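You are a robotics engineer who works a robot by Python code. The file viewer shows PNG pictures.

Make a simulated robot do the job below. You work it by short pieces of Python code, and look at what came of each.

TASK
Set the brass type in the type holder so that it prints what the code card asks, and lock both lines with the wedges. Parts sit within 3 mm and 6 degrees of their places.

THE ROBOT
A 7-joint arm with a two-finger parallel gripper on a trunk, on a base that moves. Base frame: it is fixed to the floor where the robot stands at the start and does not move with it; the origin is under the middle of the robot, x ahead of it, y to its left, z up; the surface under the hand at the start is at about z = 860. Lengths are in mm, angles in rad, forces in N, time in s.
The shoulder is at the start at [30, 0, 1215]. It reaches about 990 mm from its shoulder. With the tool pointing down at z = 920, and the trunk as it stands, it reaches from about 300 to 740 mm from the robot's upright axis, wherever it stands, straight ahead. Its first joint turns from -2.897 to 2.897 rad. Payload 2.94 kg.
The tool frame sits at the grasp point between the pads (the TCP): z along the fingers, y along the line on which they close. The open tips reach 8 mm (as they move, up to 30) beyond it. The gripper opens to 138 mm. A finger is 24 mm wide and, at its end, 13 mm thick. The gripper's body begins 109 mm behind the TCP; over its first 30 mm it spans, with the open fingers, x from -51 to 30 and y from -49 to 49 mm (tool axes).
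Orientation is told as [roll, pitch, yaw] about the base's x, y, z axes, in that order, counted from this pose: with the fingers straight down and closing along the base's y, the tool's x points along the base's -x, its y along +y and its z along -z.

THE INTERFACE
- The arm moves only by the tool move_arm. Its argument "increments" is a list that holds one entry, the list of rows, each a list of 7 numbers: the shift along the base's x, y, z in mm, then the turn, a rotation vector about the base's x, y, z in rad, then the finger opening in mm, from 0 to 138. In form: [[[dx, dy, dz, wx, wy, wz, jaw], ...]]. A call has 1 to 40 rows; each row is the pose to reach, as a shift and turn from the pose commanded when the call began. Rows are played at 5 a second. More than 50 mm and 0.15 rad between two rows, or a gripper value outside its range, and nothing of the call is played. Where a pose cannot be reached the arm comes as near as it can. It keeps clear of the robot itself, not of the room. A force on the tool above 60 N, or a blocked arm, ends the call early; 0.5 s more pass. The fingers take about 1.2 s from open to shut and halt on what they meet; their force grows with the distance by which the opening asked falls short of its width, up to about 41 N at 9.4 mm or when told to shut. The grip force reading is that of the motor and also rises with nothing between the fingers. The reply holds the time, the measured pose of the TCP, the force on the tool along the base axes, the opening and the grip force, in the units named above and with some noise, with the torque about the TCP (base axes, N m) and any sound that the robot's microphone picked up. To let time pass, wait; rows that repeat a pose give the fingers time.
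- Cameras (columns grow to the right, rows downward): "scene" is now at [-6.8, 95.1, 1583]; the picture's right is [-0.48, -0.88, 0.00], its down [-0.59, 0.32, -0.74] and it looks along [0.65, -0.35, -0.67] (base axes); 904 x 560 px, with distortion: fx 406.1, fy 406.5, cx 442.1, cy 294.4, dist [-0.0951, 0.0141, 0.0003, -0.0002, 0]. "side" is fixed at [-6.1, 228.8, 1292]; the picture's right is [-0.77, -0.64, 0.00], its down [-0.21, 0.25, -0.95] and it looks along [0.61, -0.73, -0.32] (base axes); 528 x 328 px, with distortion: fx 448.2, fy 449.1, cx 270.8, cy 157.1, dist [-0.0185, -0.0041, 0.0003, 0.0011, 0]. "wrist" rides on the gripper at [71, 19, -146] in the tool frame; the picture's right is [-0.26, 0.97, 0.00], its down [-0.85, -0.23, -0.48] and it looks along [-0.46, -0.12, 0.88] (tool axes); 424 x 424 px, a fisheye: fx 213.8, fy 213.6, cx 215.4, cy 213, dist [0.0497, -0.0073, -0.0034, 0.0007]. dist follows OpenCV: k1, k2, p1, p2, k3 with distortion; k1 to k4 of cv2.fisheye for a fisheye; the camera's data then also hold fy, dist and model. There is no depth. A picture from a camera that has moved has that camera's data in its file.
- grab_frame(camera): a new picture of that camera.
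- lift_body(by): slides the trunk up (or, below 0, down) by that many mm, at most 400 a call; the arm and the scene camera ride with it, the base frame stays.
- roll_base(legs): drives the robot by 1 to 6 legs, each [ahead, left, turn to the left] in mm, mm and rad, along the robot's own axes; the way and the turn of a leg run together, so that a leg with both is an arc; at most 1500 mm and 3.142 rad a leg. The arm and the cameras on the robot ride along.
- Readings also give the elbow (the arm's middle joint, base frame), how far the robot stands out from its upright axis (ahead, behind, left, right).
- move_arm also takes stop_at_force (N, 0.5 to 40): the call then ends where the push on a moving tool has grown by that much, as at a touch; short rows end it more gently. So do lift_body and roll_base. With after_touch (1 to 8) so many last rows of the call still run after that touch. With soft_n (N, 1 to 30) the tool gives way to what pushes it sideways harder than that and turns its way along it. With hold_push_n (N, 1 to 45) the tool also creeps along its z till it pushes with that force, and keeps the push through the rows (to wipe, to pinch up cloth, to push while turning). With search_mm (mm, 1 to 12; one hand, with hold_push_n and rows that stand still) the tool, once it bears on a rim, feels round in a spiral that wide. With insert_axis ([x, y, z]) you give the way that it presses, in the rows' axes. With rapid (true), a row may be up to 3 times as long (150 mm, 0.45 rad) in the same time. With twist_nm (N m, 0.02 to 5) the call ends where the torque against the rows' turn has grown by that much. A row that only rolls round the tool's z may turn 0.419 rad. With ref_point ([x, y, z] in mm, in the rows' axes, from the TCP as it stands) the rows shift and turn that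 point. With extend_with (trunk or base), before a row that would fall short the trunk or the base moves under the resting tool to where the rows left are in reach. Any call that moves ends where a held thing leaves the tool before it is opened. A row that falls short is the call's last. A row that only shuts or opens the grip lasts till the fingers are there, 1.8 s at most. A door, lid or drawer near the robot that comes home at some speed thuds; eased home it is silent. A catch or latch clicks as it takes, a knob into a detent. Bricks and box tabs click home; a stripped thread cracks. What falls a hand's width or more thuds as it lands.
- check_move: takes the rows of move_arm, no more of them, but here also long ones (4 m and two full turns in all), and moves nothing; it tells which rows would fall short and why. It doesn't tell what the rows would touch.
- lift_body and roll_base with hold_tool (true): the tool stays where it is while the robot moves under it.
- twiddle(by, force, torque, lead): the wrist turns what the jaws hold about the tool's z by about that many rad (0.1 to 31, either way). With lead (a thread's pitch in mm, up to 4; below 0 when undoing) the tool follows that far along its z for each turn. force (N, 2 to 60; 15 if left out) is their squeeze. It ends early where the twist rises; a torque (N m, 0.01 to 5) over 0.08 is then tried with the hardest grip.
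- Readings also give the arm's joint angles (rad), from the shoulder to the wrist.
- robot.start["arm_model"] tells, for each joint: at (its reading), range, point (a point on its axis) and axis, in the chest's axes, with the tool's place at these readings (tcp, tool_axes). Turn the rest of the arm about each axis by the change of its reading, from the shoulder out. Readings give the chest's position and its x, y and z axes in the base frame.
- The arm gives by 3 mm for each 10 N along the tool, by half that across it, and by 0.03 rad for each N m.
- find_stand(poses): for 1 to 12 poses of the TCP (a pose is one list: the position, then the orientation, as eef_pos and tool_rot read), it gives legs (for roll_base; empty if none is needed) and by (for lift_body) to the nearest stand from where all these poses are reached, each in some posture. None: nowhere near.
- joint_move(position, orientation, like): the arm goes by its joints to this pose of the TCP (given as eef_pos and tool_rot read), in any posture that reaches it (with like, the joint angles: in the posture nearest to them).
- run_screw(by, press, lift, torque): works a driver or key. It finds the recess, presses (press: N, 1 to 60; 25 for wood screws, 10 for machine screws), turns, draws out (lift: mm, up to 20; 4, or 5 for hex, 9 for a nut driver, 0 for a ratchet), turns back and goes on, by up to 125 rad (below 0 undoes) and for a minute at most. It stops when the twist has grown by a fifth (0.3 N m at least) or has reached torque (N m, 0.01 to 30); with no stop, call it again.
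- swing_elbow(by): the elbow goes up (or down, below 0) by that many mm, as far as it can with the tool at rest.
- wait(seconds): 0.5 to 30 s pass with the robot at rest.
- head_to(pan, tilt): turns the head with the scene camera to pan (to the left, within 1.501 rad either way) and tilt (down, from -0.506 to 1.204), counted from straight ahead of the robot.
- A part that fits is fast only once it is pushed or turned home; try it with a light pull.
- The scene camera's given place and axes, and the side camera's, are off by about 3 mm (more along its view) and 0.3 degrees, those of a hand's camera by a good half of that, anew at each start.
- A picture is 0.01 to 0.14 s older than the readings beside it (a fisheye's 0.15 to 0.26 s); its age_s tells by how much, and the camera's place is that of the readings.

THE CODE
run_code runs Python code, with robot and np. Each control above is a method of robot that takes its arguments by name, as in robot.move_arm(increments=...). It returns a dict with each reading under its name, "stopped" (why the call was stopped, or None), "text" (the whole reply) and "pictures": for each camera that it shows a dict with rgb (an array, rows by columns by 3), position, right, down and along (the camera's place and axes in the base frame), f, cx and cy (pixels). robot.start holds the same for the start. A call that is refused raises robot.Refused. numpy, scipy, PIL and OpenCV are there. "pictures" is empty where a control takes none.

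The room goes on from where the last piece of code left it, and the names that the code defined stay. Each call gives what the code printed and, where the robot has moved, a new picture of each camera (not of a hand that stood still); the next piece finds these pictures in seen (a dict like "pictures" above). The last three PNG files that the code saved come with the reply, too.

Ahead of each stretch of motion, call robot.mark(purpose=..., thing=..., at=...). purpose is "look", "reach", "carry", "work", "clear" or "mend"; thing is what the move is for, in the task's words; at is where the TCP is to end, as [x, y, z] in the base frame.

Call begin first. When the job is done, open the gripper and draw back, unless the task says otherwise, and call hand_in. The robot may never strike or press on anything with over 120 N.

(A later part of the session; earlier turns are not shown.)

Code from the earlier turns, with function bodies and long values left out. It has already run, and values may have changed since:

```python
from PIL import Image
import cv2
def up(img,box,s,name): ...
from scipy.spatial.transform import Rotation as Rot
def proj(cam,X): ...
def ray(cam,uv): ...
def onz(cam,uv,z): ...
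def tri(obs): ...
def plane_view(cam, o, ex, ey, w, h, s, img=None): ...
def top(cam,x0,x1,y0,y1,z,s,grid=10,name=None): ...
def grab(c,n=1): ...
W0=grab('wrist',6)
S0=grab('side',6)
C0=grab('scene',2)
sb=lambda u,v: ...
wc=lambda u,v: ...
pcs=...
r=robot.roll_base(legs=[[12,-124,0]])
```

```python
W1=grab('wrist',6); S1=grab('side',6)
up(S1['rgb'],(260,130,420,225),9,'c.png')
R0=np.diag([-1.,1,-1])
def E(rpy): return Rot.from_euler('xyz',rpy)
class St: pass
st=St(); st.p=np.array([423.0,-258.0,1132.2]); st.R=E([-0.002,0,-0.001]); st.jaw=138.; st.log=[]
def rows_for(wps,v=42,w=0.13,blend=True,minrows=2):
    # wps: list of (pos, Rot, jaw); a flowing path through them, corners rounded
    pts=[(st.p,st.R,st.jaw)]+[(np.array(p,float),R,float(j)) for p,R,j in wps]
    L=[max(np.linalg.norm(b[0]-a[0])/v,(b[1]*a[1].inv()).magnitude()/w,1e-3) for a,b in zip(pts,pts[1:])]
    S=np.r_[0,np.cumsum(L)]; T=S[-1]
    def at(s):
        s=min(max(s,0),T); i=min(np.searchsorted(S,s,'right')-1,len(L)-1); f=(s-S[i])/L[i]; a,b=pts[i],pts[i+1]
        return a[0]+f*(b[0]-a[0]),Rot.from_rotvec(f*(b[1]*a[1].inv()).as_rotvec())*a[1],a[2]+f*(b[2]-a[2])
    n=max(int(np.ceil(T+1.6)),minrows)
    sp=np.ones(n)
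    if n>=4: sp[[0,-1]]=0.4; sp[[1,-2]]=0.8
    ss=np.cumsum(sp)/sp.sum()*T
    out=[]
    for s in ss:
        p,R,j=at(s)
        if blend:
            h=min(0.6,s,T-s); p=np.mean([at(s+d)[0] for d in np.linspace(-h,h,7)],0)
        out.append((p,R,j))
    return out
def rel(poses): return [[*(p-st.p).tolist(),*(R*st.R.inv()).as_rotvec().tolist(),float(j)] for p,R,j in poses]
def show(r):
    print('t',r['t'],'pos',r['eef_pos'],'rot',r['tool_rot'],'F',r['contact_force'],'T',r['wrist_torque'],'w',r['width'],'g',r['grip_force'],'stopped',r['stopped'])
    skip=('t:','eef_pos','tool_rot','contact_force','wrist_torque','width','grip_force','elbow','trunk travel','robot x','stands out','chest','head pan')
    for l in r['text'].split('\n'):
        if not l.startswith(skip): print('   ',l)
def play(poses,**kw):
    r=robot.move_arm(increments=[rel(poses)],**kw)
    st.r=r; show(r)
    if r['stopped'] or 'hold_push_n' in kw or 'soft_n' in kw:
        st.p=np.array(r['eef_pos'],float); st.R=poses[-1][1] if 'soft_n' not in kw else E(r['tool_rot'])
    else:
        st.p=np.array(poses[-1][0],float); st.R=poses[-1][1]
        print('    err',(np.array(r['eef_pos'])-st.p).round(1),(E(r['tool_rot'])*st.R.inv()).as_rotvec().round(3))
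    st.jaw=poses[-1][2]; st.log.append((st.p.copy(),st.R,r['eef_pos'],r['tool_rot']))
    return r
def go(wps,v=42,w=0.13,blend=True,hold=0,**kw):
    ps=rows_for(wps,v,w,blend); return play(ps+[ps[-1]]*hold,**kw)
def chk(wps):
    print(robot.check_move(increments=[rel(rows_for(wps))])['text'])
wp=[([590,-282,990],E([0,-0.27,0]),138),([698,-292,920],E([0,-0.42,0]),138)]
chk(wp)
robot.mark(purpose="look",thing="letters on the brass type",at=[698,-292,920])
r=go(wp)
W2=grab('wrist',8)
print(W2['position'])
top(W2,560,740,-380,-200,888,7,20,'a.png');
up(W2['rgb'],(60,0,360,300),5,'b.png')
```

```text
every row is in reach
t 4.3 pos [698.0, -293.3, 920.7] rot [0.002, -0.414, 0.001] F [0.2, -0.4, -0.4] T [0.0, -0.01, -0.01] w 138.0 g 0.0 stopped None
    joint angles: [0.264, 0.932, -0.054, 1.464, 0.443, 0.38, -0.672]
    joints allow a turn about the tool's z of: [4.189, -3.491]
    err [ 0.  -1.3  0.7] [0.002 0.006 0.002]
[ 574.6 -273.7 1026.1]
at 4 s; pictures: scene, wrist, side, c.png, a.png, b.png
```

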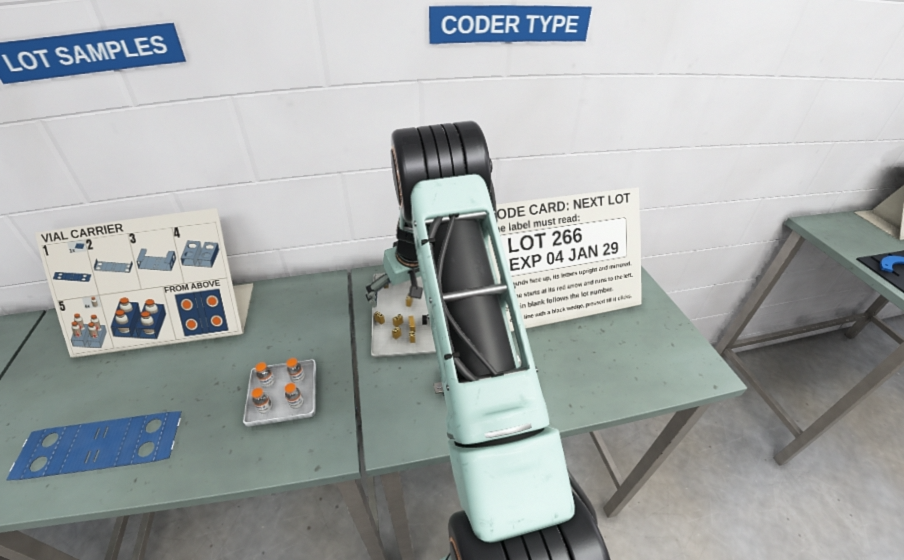

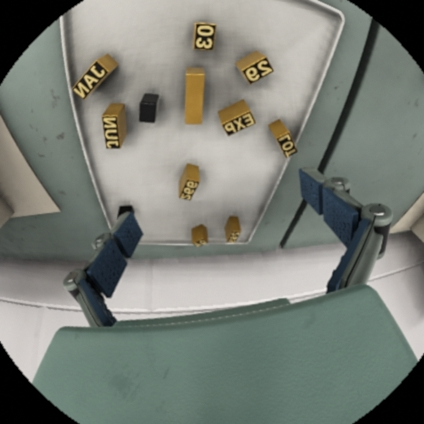

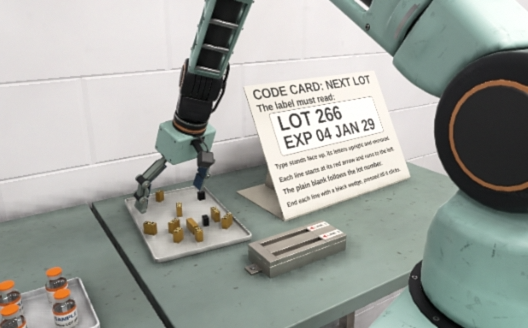

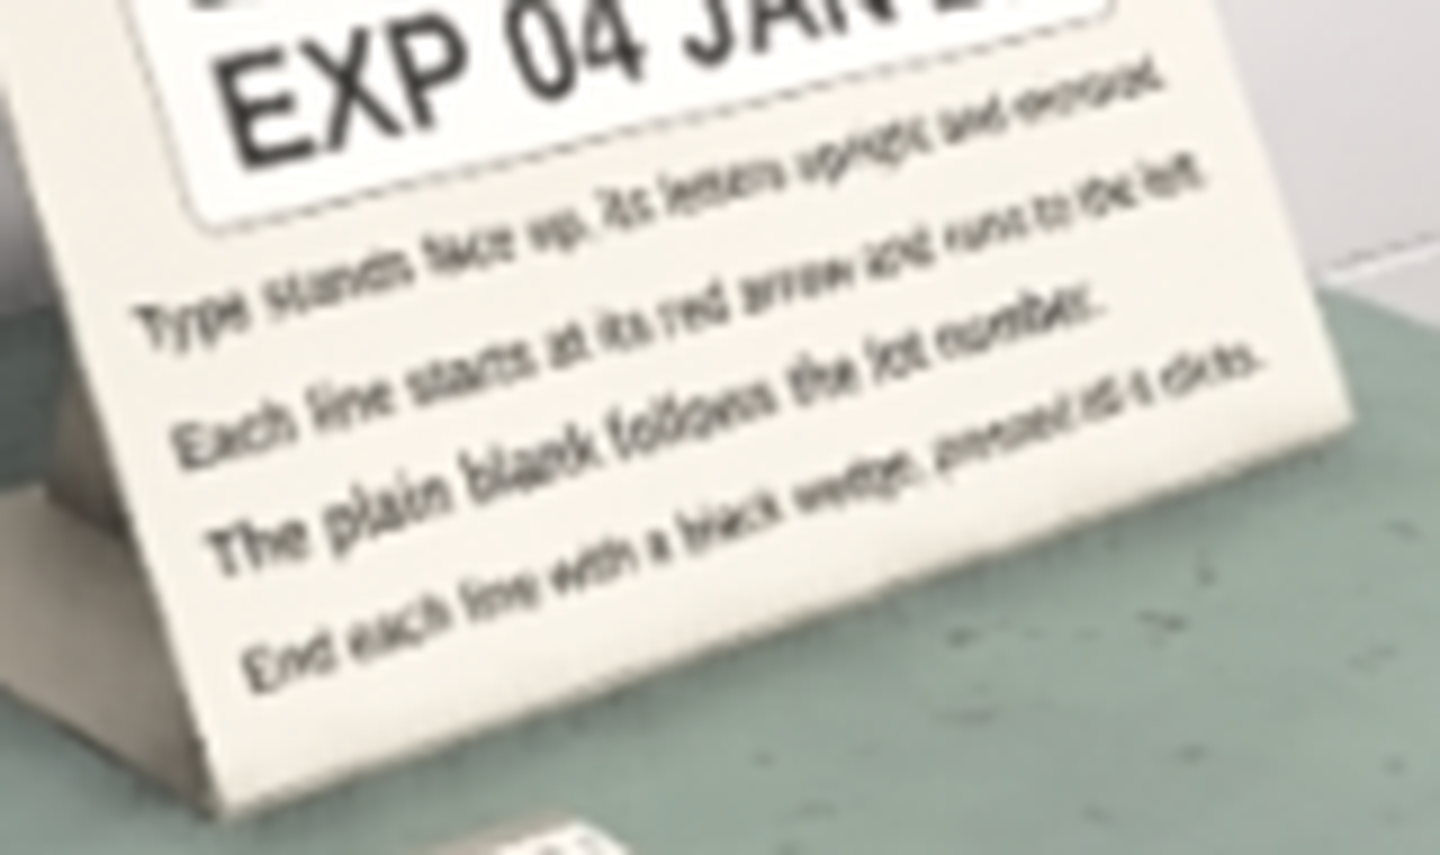

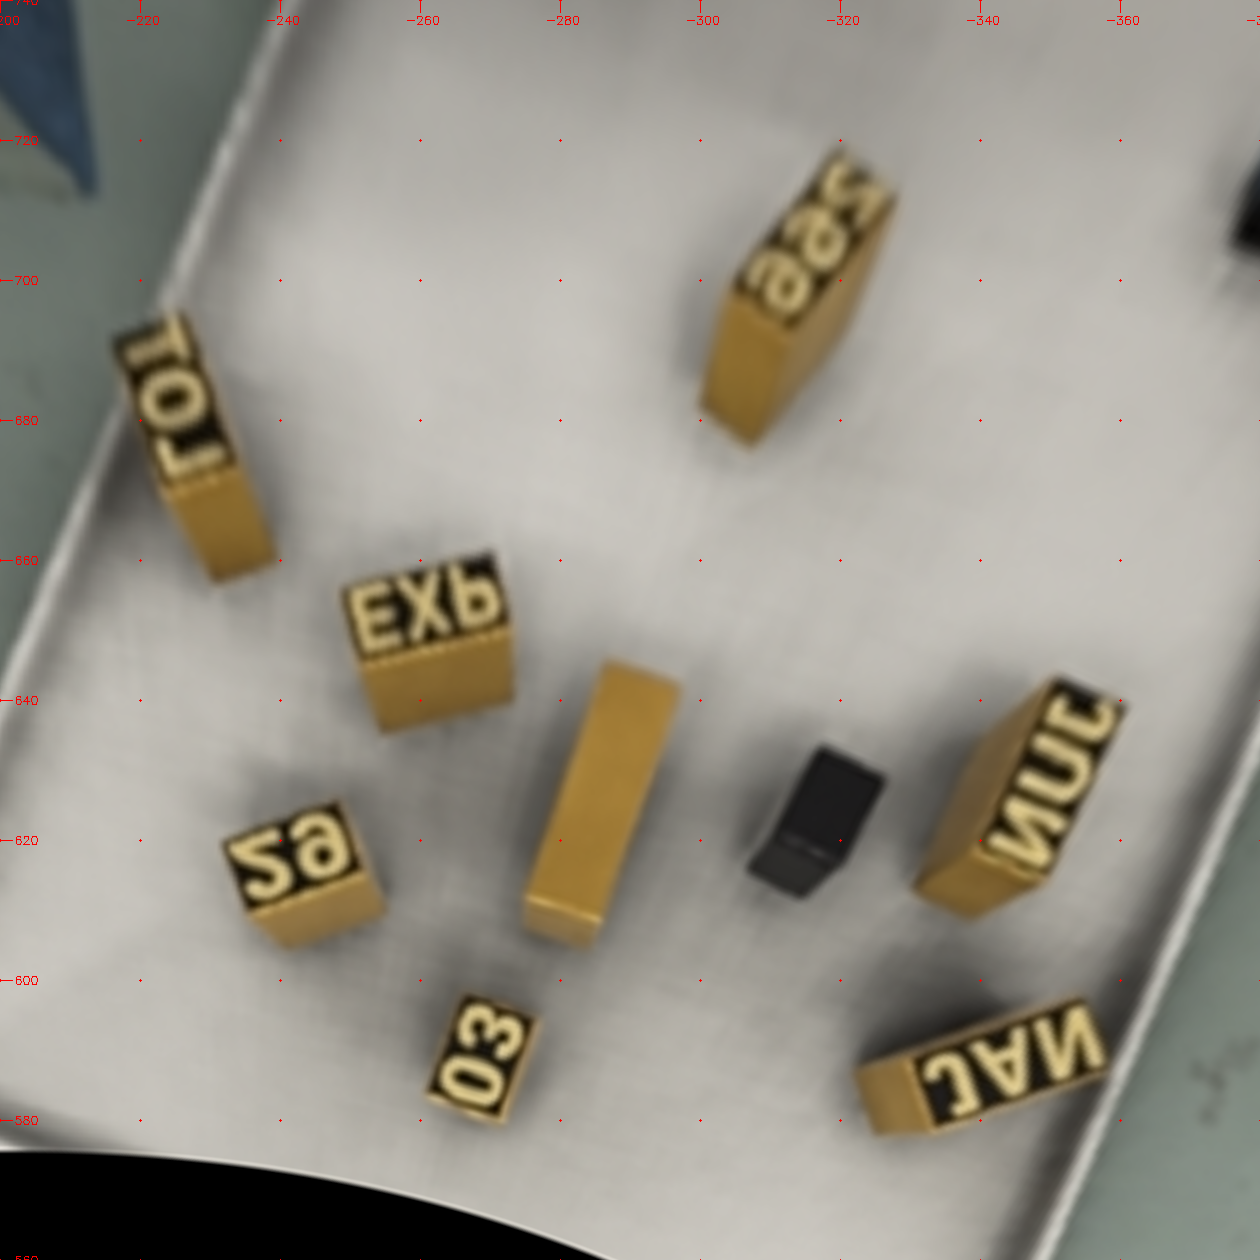

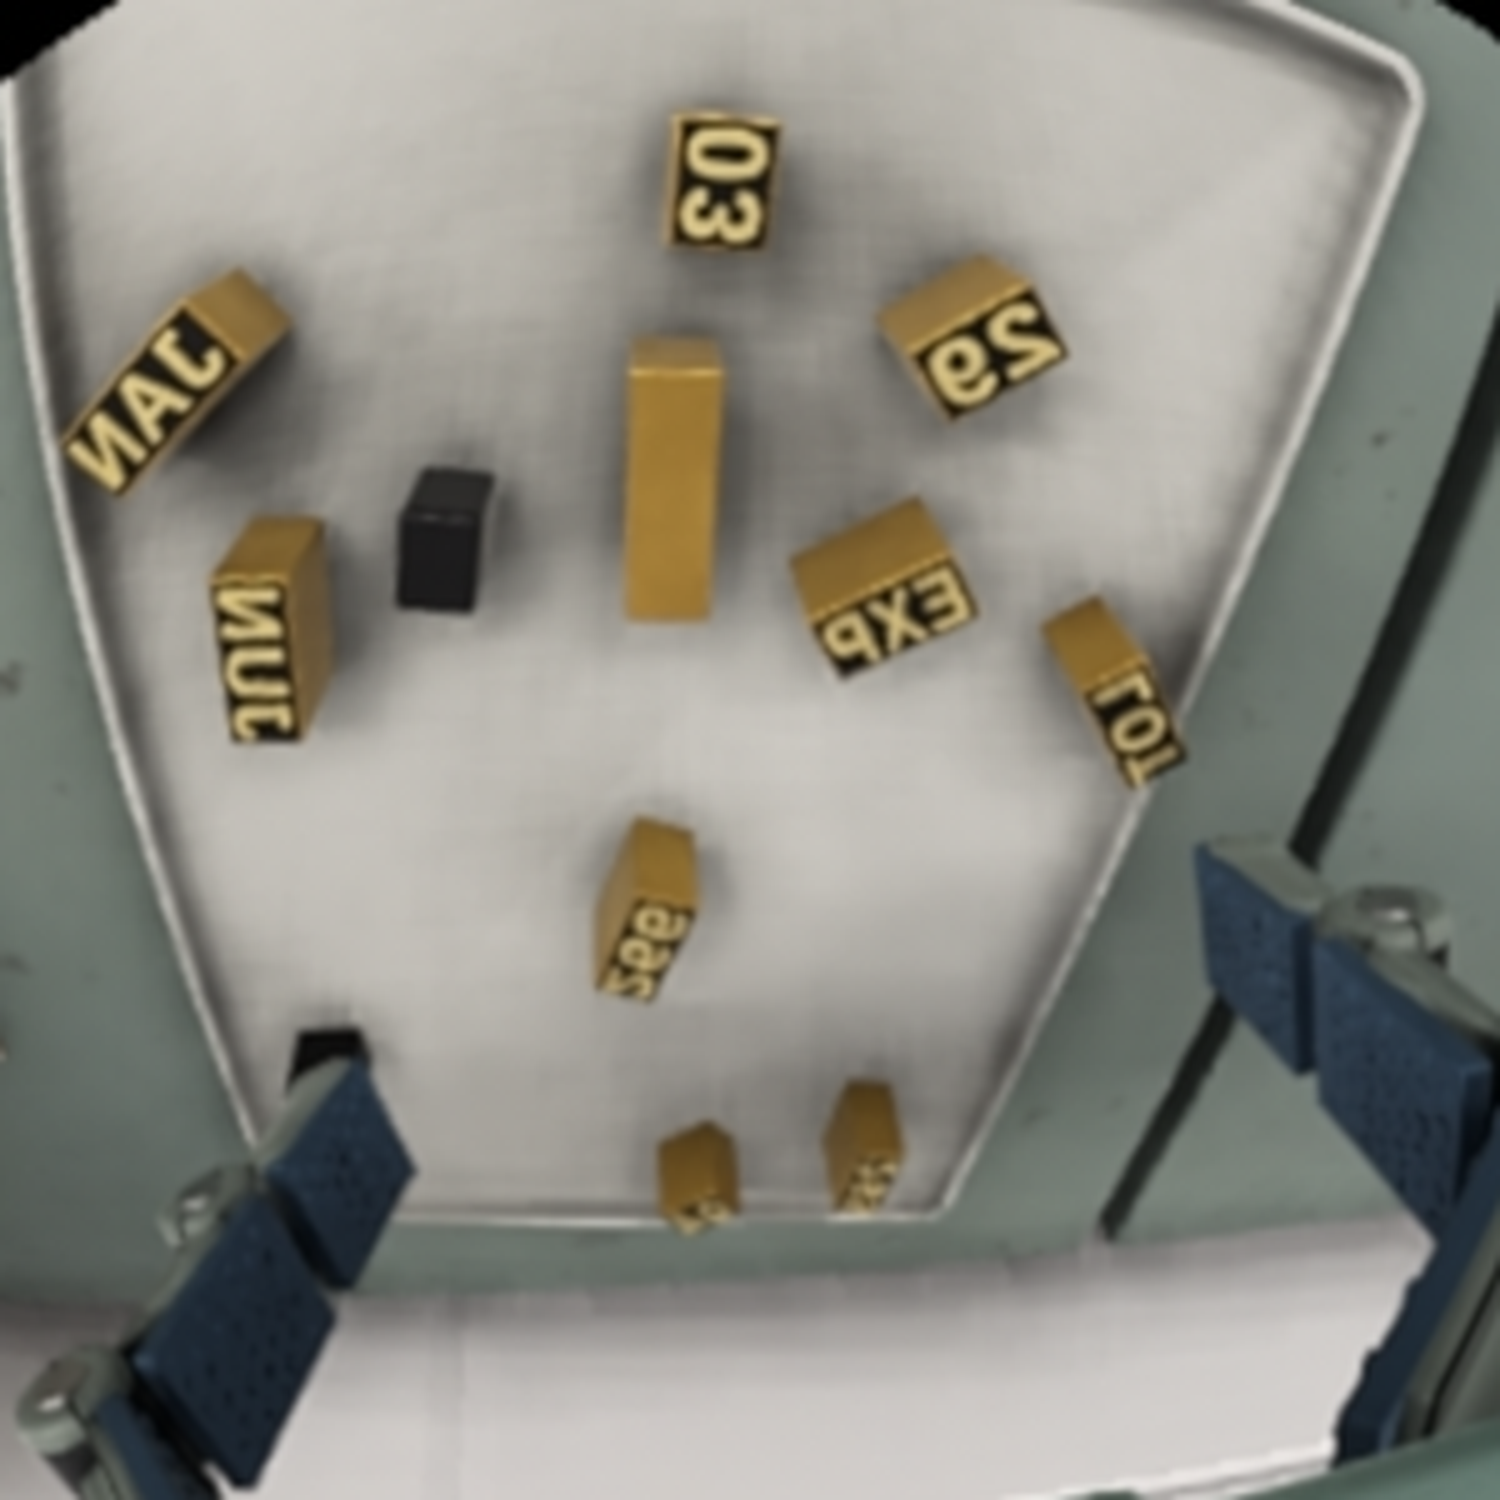

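```python
def face(cam,c,az,s=12,w=36,h=20):
    a=np.radians(az); r=np.array([np.cos(a),np.sin(a),0]); u=np.array([np.sin(a),-np.cos(a),0])
    return plane_view(cam,np.array(c,float)-r*w/2+u*h/2,r,-u,w,h,s)
ims=[face(W2,*a) for a in [((681.5,-225,888),16),((653.7,-261,888),-76),((617.7,-242,888),-72),((588,-344,888),-71),((706,-316,888),143),((629,-350,888),155)]]
Image.fromarray(np.vstack([np.hstack(ims[:3]),np.hstack(ims[3:])])).save('a.png')
top(W2,750,840,-360,-270,888,12,10,'b.png');
top(W1,340,500,-460,-230,891,6,10,'c.png');
```

```text
at 4 s; pictures: a.png, b.png, c.png
```

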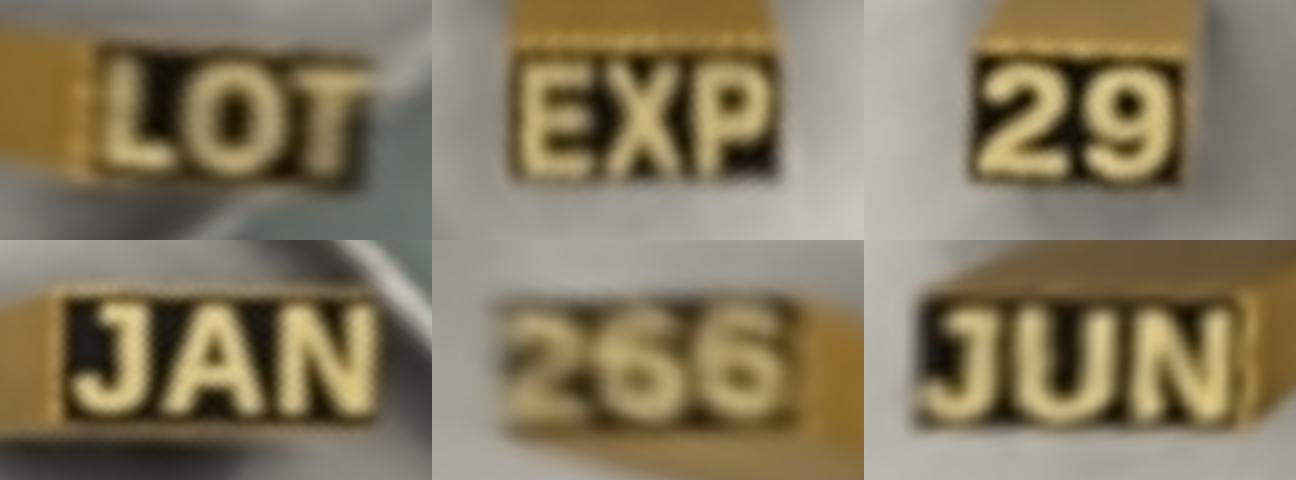

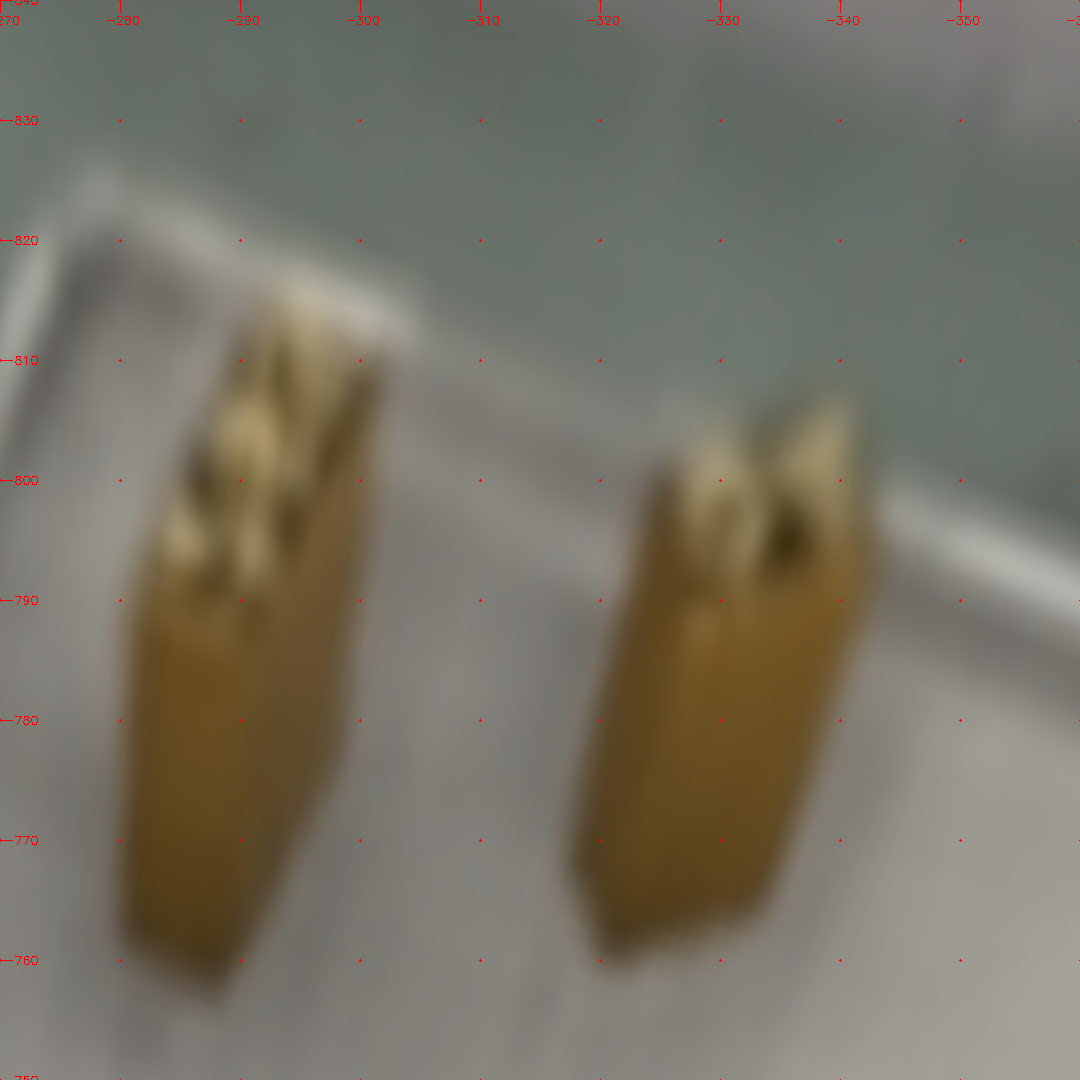

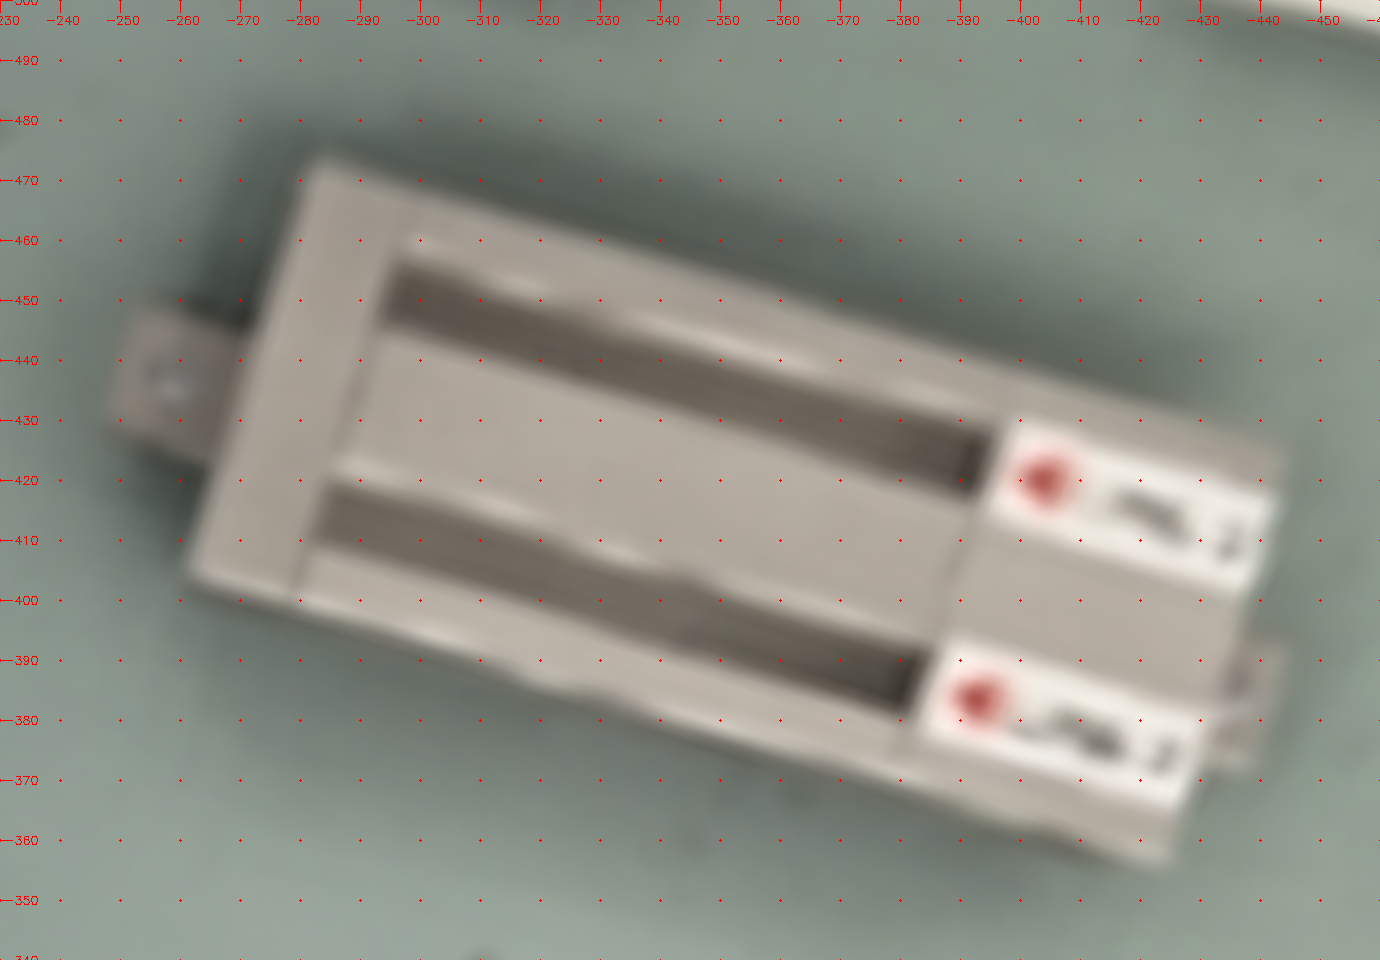

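```python
D=np.radians
def Y(deg,pitch=0,roll=0): return E([D(roll),D(pitch),D(deg)])
st.p=st.p+np.array([0,-0.5,0.3])
robot.mark(purpose="reach",thing="LOT type",at=[681,-225,909])
r=go([([690,-262,942],E([0,-0.22,0.13]),85),([681,-225,940],Y(16),30)],hold=1)
W3=grab('wrist',8); S3=grab('side',6); W3['tcp']=(r['eef_pos'],r['tool_rot'])
print(W3['position'])
top(W3,560,740,-380,-200,888,7,20,'a.png');
up(W3['rgb'],(150,120,290,260),9,'b.png')
up(S3['rgb'],(115,150,205,250),12,'c.png')
```

```text
t 6.0 pos [680.3, -225.0, 940.7] rot [-0.003, 0.001, 0.28] F [-0.3, -0.7, -0.5] T [0.0, -0.02, 0.0] w 29.1 g 0.1 stopped None
    joint angles: [0.051, 1.063, -0.211, 1.061, 0.208, 1.037, -0.543]
    joints allow a turn about the tool's z of: [3.84, -2.793]
    err [-0.7  0.   0.7] [-0.003  0.     0.001]
[ 606.5 -225.4 1085.6]
at 6 s; pictures: scene, wrist, side, a.png, b.png, c.png
```

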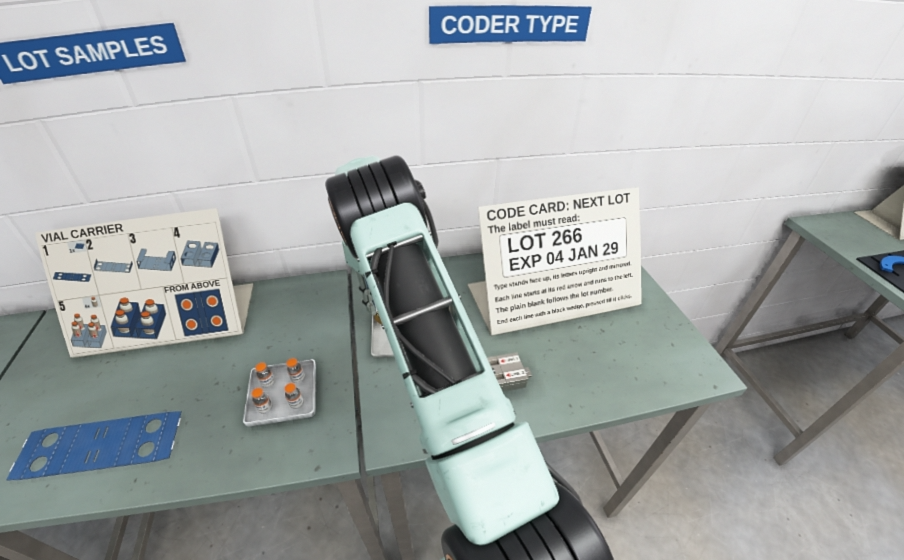

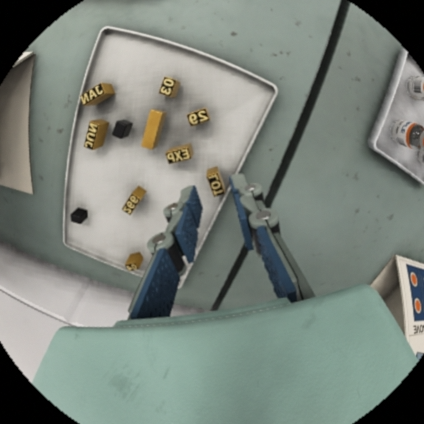

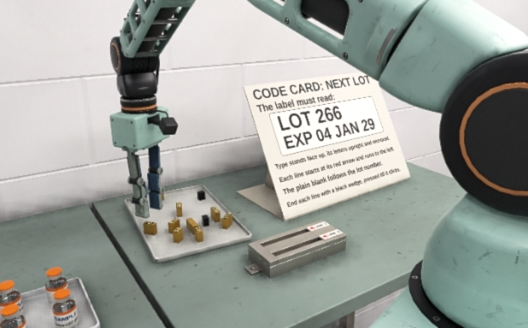

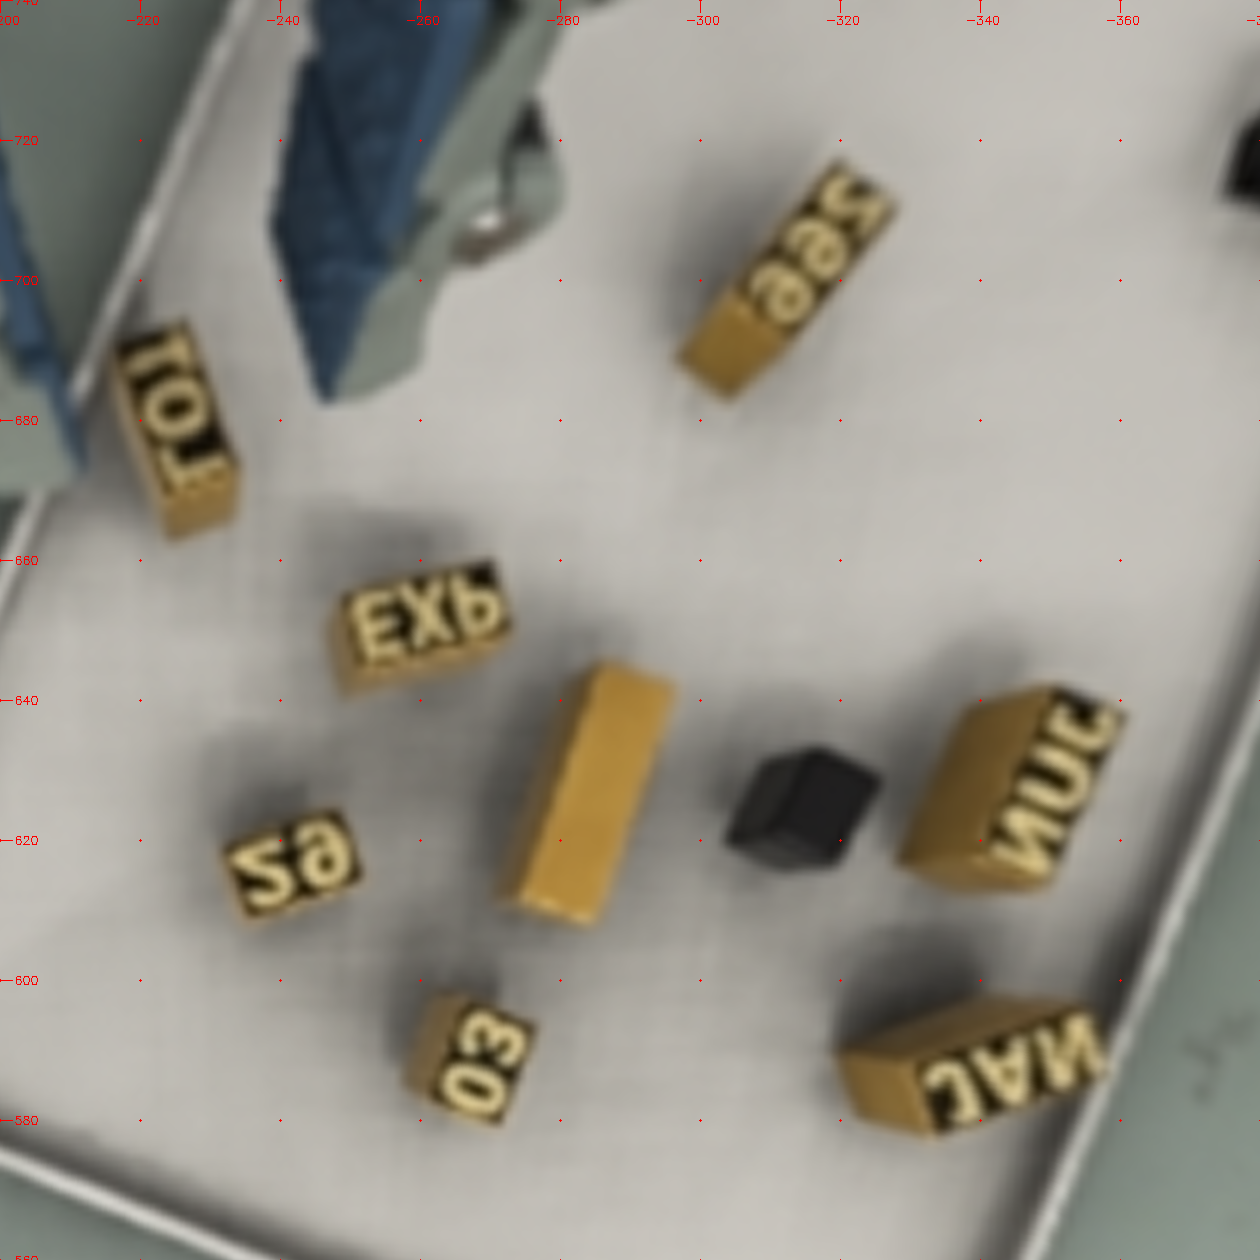

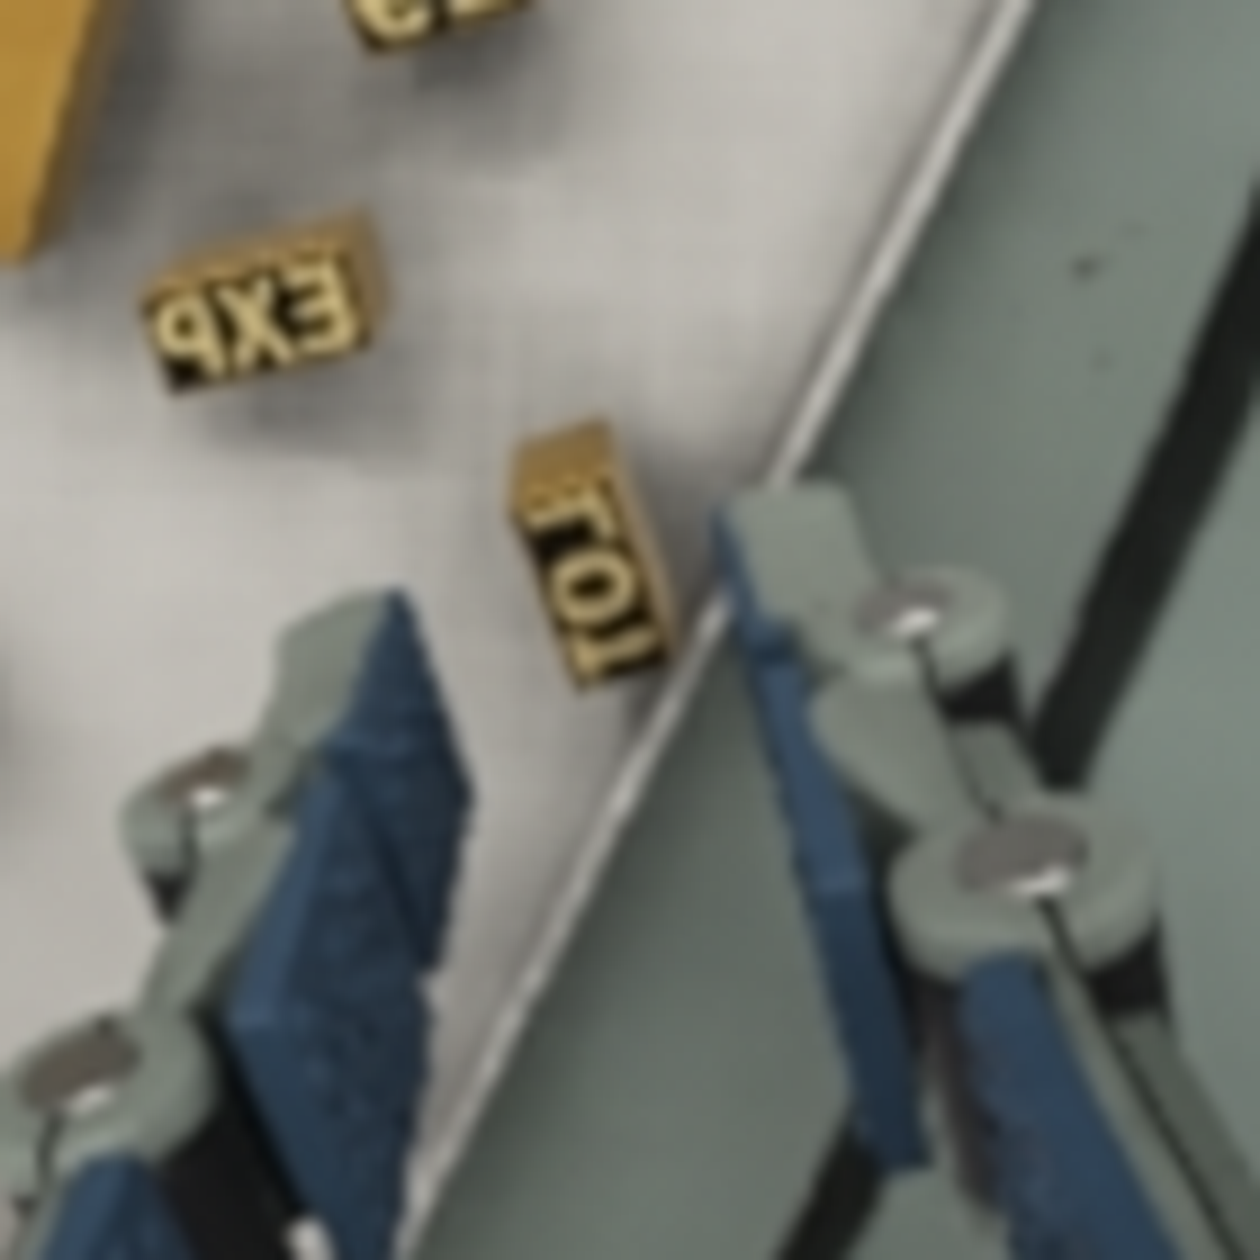

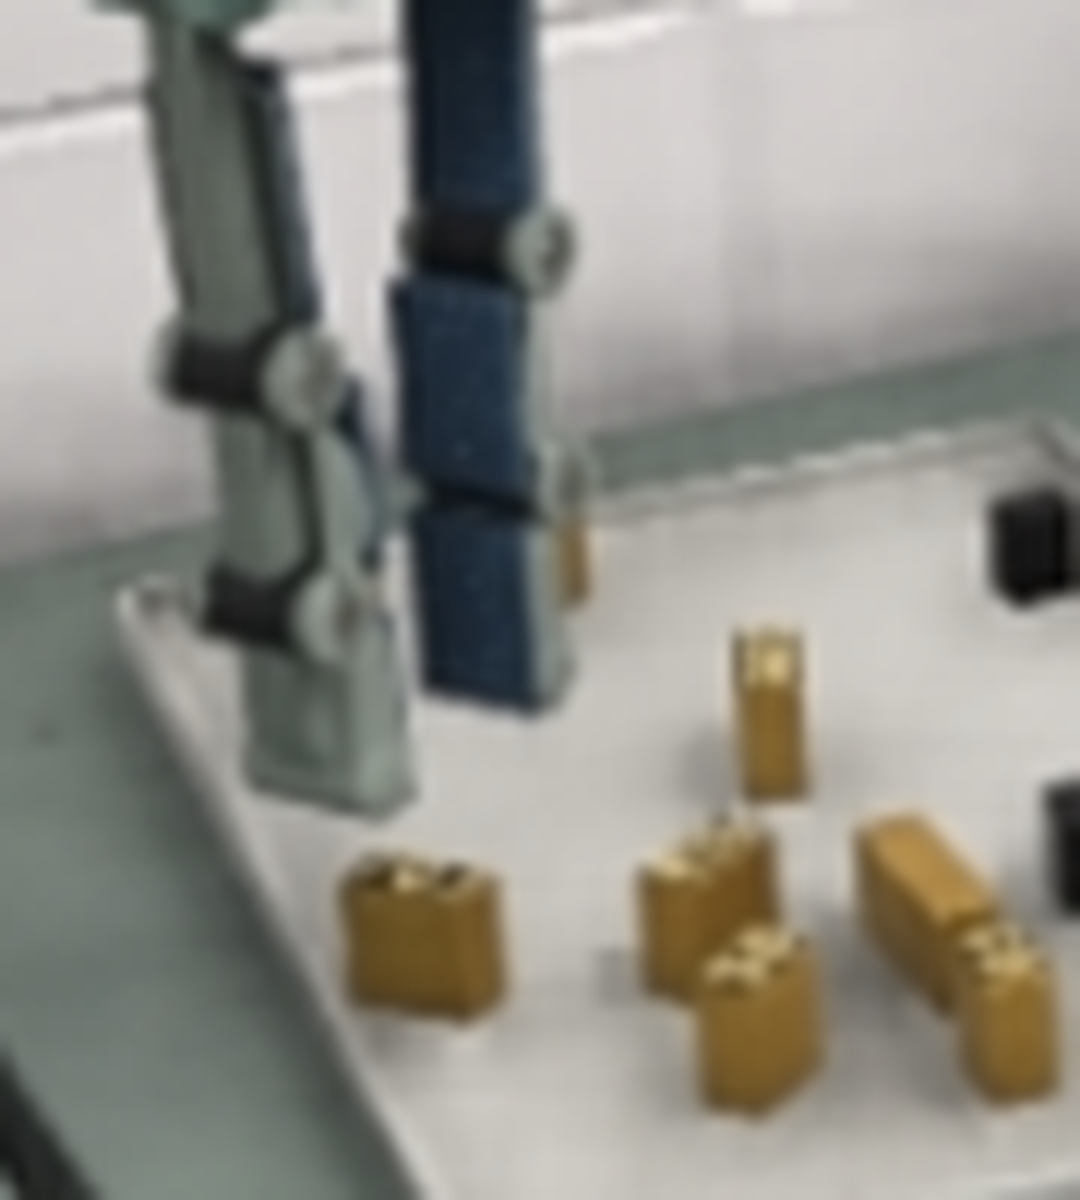

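```python
def tp(cam,u,v): return proj(cam,[740-v/7,-200-u/7,888])
pairs={'LOT top far L':((111,337),(112,343)),'LOT top far R':((183,311),(185,320)),'LOT bot nL':((214,583),(166,543)),'LOT bot nR':((278,560),(236,518)),
'EXP top fR':((494,550),(494,560)),'EXP top fL':((341,588),(342,596)),'EXP bot nL':((381,735),(343,697)),
'266 bot nL':((699,405),(675,358)),'266 bot nR':((751,451),(730,402)),'blank fL':((607,659),(603,659)),'blank fR':((682,686),(677,683)),'blank nL':((527,896),(520,901)),'blank nR':((602,921),(595,926)),
'w fR':((887,777),(882,776)),'w fL':((820,744),(816,746)),'w bot nL':((747,868),(725,843)),'JUN bot nL':((912,888),(895,862)),'JUN fR':((1128,708),(1129,715)),'JAN bot':((854,1071),(835,1054)),'29 fL':((221,843),(221,848)),'29 fR':((339,801),(340,808))}
for n,(a,b) in pairs.items():
    X,e=tri([(W2,tp(W2,*a)),(W3,tp(W3,*b))]); print(n,X.round(1),e,'side px',((proj(S3,X)+.5-[115,150])*12).round())
def camR(c): return np.array([c['right'],c['down'],c['along']]).T
a=D(15);b=np.arcsin(0.4761)
Rtc=np.array([[-np.sin(a),np.cos(a),0],[-np.cos(a)*np.cos(b),-np.sin(a)*np.cos(b),-np.sin(b)],[-np.cos(a)*np.sin(b),-np.sin(a)*np.sin(b),np.cos(b)]]).T
ptc=np.array([71,19,-146.])
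def tool_of(c):
    Rt=camR(c)@Rtc.T; return c['position']-Rt@ptc,Rt
for c in (W0,W1,W2,W3):
    p,Rt=tool_of(c); print(p.round(1),Rot.from_matrix(Rt@R0).as_euler('xyz').round(4))
p,Rt=tool_of(W3)
wb=lambda u,v:(150+u/9-.5,120+v/9-.5); sc=lambda u,v:(115+u/12-.5,150+v/12-.5)
for n,w_,s_ in [('R near',(399,587),(535,714)),('R far',(474,800),(424,692)),('L near',(712,506),(415,795))]:
    X,e=tri([(W3,wb(*w_)),(S3,sc(*s_))]); print(n,X.round(1),e,(Rt.T@(X-p)).round(1))
    d=Rt.T@ray(W3,wb(*w_))
    for z in (24,27,30): print('   ',(ptc+d*(z+146)/d[2]).round(1))
```

```text
LOT top far L [ 690.9 -216.1  888.9] [array([ 0.1, -0.3]), array([-0.1,  0.2])] side px [352. 866.]
LOT top far R [ 693.8 -226.6  889.6] [array([ 0.1, -0.3]), array([-0.2,  0.2])] side px [394. 835.]
LOT bot nL [ 668.8 -223.8  867. ] [array([ 0.2, -0.5]), array([-0.3,  0.4])] side px [ 484. 1011.]
LOT bot nR [ 672.3 -234.7  867.7] [array([ 0.1, -0.2]), array([-0.1,  0.2])] side px [525. 976.]
EXP top fR [ 659.7 -270.4  890.2] [array([ 0.3, -0.5]), array([-0.3,  0.3])] side px [736. 800.]
EXP top fL [ 654.7 -248.8  889.7] [array([ 0.2, -0.4]), array([-0.2,  0.3])] side px [651. 857.]
EXP bot nL [ 644.1 -251.5  866.9] [array([-0. , -0.1]), array([0. , 0.1])] side px [715. 996.]
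266 bot nL [ 697.1 -303.5  868.6] [array([ 0. , -0.1]), array([-0. ,  0.1])] side px [758. 785.]
266 bot nR [ 690.5 -312.3  867.6] [array([-0.1,  0. ]), array([0.1, 0. ])] side px [822. 784.]
blank fL [ 646.3 -286.7  886.8] [array([ 0.1, -0.3]), array([-0.1,  0.2])] side px [865. 808.]
blank fR [ 643.  -297.7  885.6] [array([ 0.1, -0.2]), array([-0.1,  0.1])] side px [929. 798.]
blank nL [ 611.7 -274.9  887.2] [array([ 0.4, -0.8]), array([-0.4,  0.5])] side px [947. 893.]
blank nR [ 608.1 -285.6  887.4] [array([ 0.4, -0.8]), array([-0.4,  0.5])] side px [1012.  875.]
w fR [ 629.5 -327.1  886.4] [array([ 0.2, -0.3]), array([-0.2,  0.2])] side px [1112.  758.]
w fL [ 633.6 -317.   887.7] [array([ 0.2, -0.4]), array([-0.2,  0.2])] side px [1051.  764.]
w bot nL [ 620.9 -310.6  870.9] [array([ 0.2, -0.4]), array([-0.2,  0.2])] side px [1079.  888.]
JUN bot nL [ 617.9 -337.3  870.3] [array([ 0.2, -0.3]), array([-0.2,  0.2])] side px [1206.  841.]
JUN fR [ 637.4 -359.1  891.2] [array([ 0., -0.]), array([-0.,  0.])] side px [1216.  659.]
JAN bot [ 588.2 -327.4  871.6] [array([ 0.3, -0.5]), array([-0.3,  0.3])] side px [1285.  907.]
29 fL [ 619.1 -231.7  888.8] [array([ 0.1, -0.4]), array([-0.1,  0.3])] side px [706. 968.]
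29 fR [ 624.7 -248.6  889.6] [array([ 0.2, -0.4]), array([-0.2,  0.3])] side px [767. 913.]
[ 411.9 -134.1 1132.7] [-0.0009  0.0002 -0.0018]
[ 423.4 -258.  1131.3] [-0.0008  0.0008 -0.0027]
[ 698.4 -292.8  921. ] [ 0.0009 -0.4143 -0.0015]
[ 680.  -224.9  939.6] [-0.0042  0.0014  0.2777]
R near [ 673.6 -243.2  911.6] [array([0.8, 0.7]), array([0.5, 0. ])] [ 11.1 -15.8  28.1]
    [ 13.3 -15.4  24. ]
    [ 12.2 -16.   27. ]
    [ 11.2 -16.6  30. ]
R far [ 696.5 -236.8  910.9] [array([0.1, 0.1]), array([0., 0.])] [-12.7 -15.9  28.7]
    [-10.3 -15.   24. ]
    [-11.7 -15.6  27. ]
    [-13.2 -16.2  30. ]
L near [ 665.1 -213.3  910.9] [array([0.7, 0.7]), array([0.4, 0.1])] [11.1 15.3 28.7]
    [13.4 15.  24. ]
    [12.4 14.9 27. ]
    [11.4 14.8 30. ]
at 6 s; pictures: none, as the robot has not moved
```

```python
def snap(n=6):
    c=grab('wrist',n); c['cmd']=(st.p.copy(),st.R); c['meas']=(np.array(st.r['eef_pos']),E(st.r['tool_rot'])); c['width']=st.r['width']; c['q']=st.r['joint angles']; c['chest']=st.r['chest position']
    p,Rt=tool_of(c); print('cam-derived tcp',p.round(1),Rot.from_matrix(Rt@R0).as_euler('xyz').round(3))
    SN.append(c); return c
SN=[]
def grasp(p,R,jaw=6,v=14):
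    ps=rows_for([(p,R,st.jaw)],v=v); ps+=[ps[-1],(ps[-1][0],R,jaw)]
    return play(ps)
r=grasp([681.3,-225.3,908],Y(18))
c=snap()
up(c['rgb'],(165,130,275,240),10,'b.png')
```

```text
t 7.8 pos [682.5, -224.2, 906.7] rot [0.002, 0.0, 0.314] F [-0.4, -0.5, 0.2] T [-0.01, -0.05, -0.02] w 12.0 g 25.5 stopped None
    mean force: [0.24, 0.01, 0.04]
    joint angles: [0.063, 1.119, -0.19, 1.047, 0.208, 0.993, -0.576]
    joints allow a turn about the tool's z of: [3.84, -2.793]
    err [ 1.2  1.1 -1.3] [ 0.002  0.001 -0.   ]
cam-derived tcp [ 682.  -225.3  906.6] [0.002 0.    0.313]
at 8 s; pictures: scene, wrist, side, b.png
```

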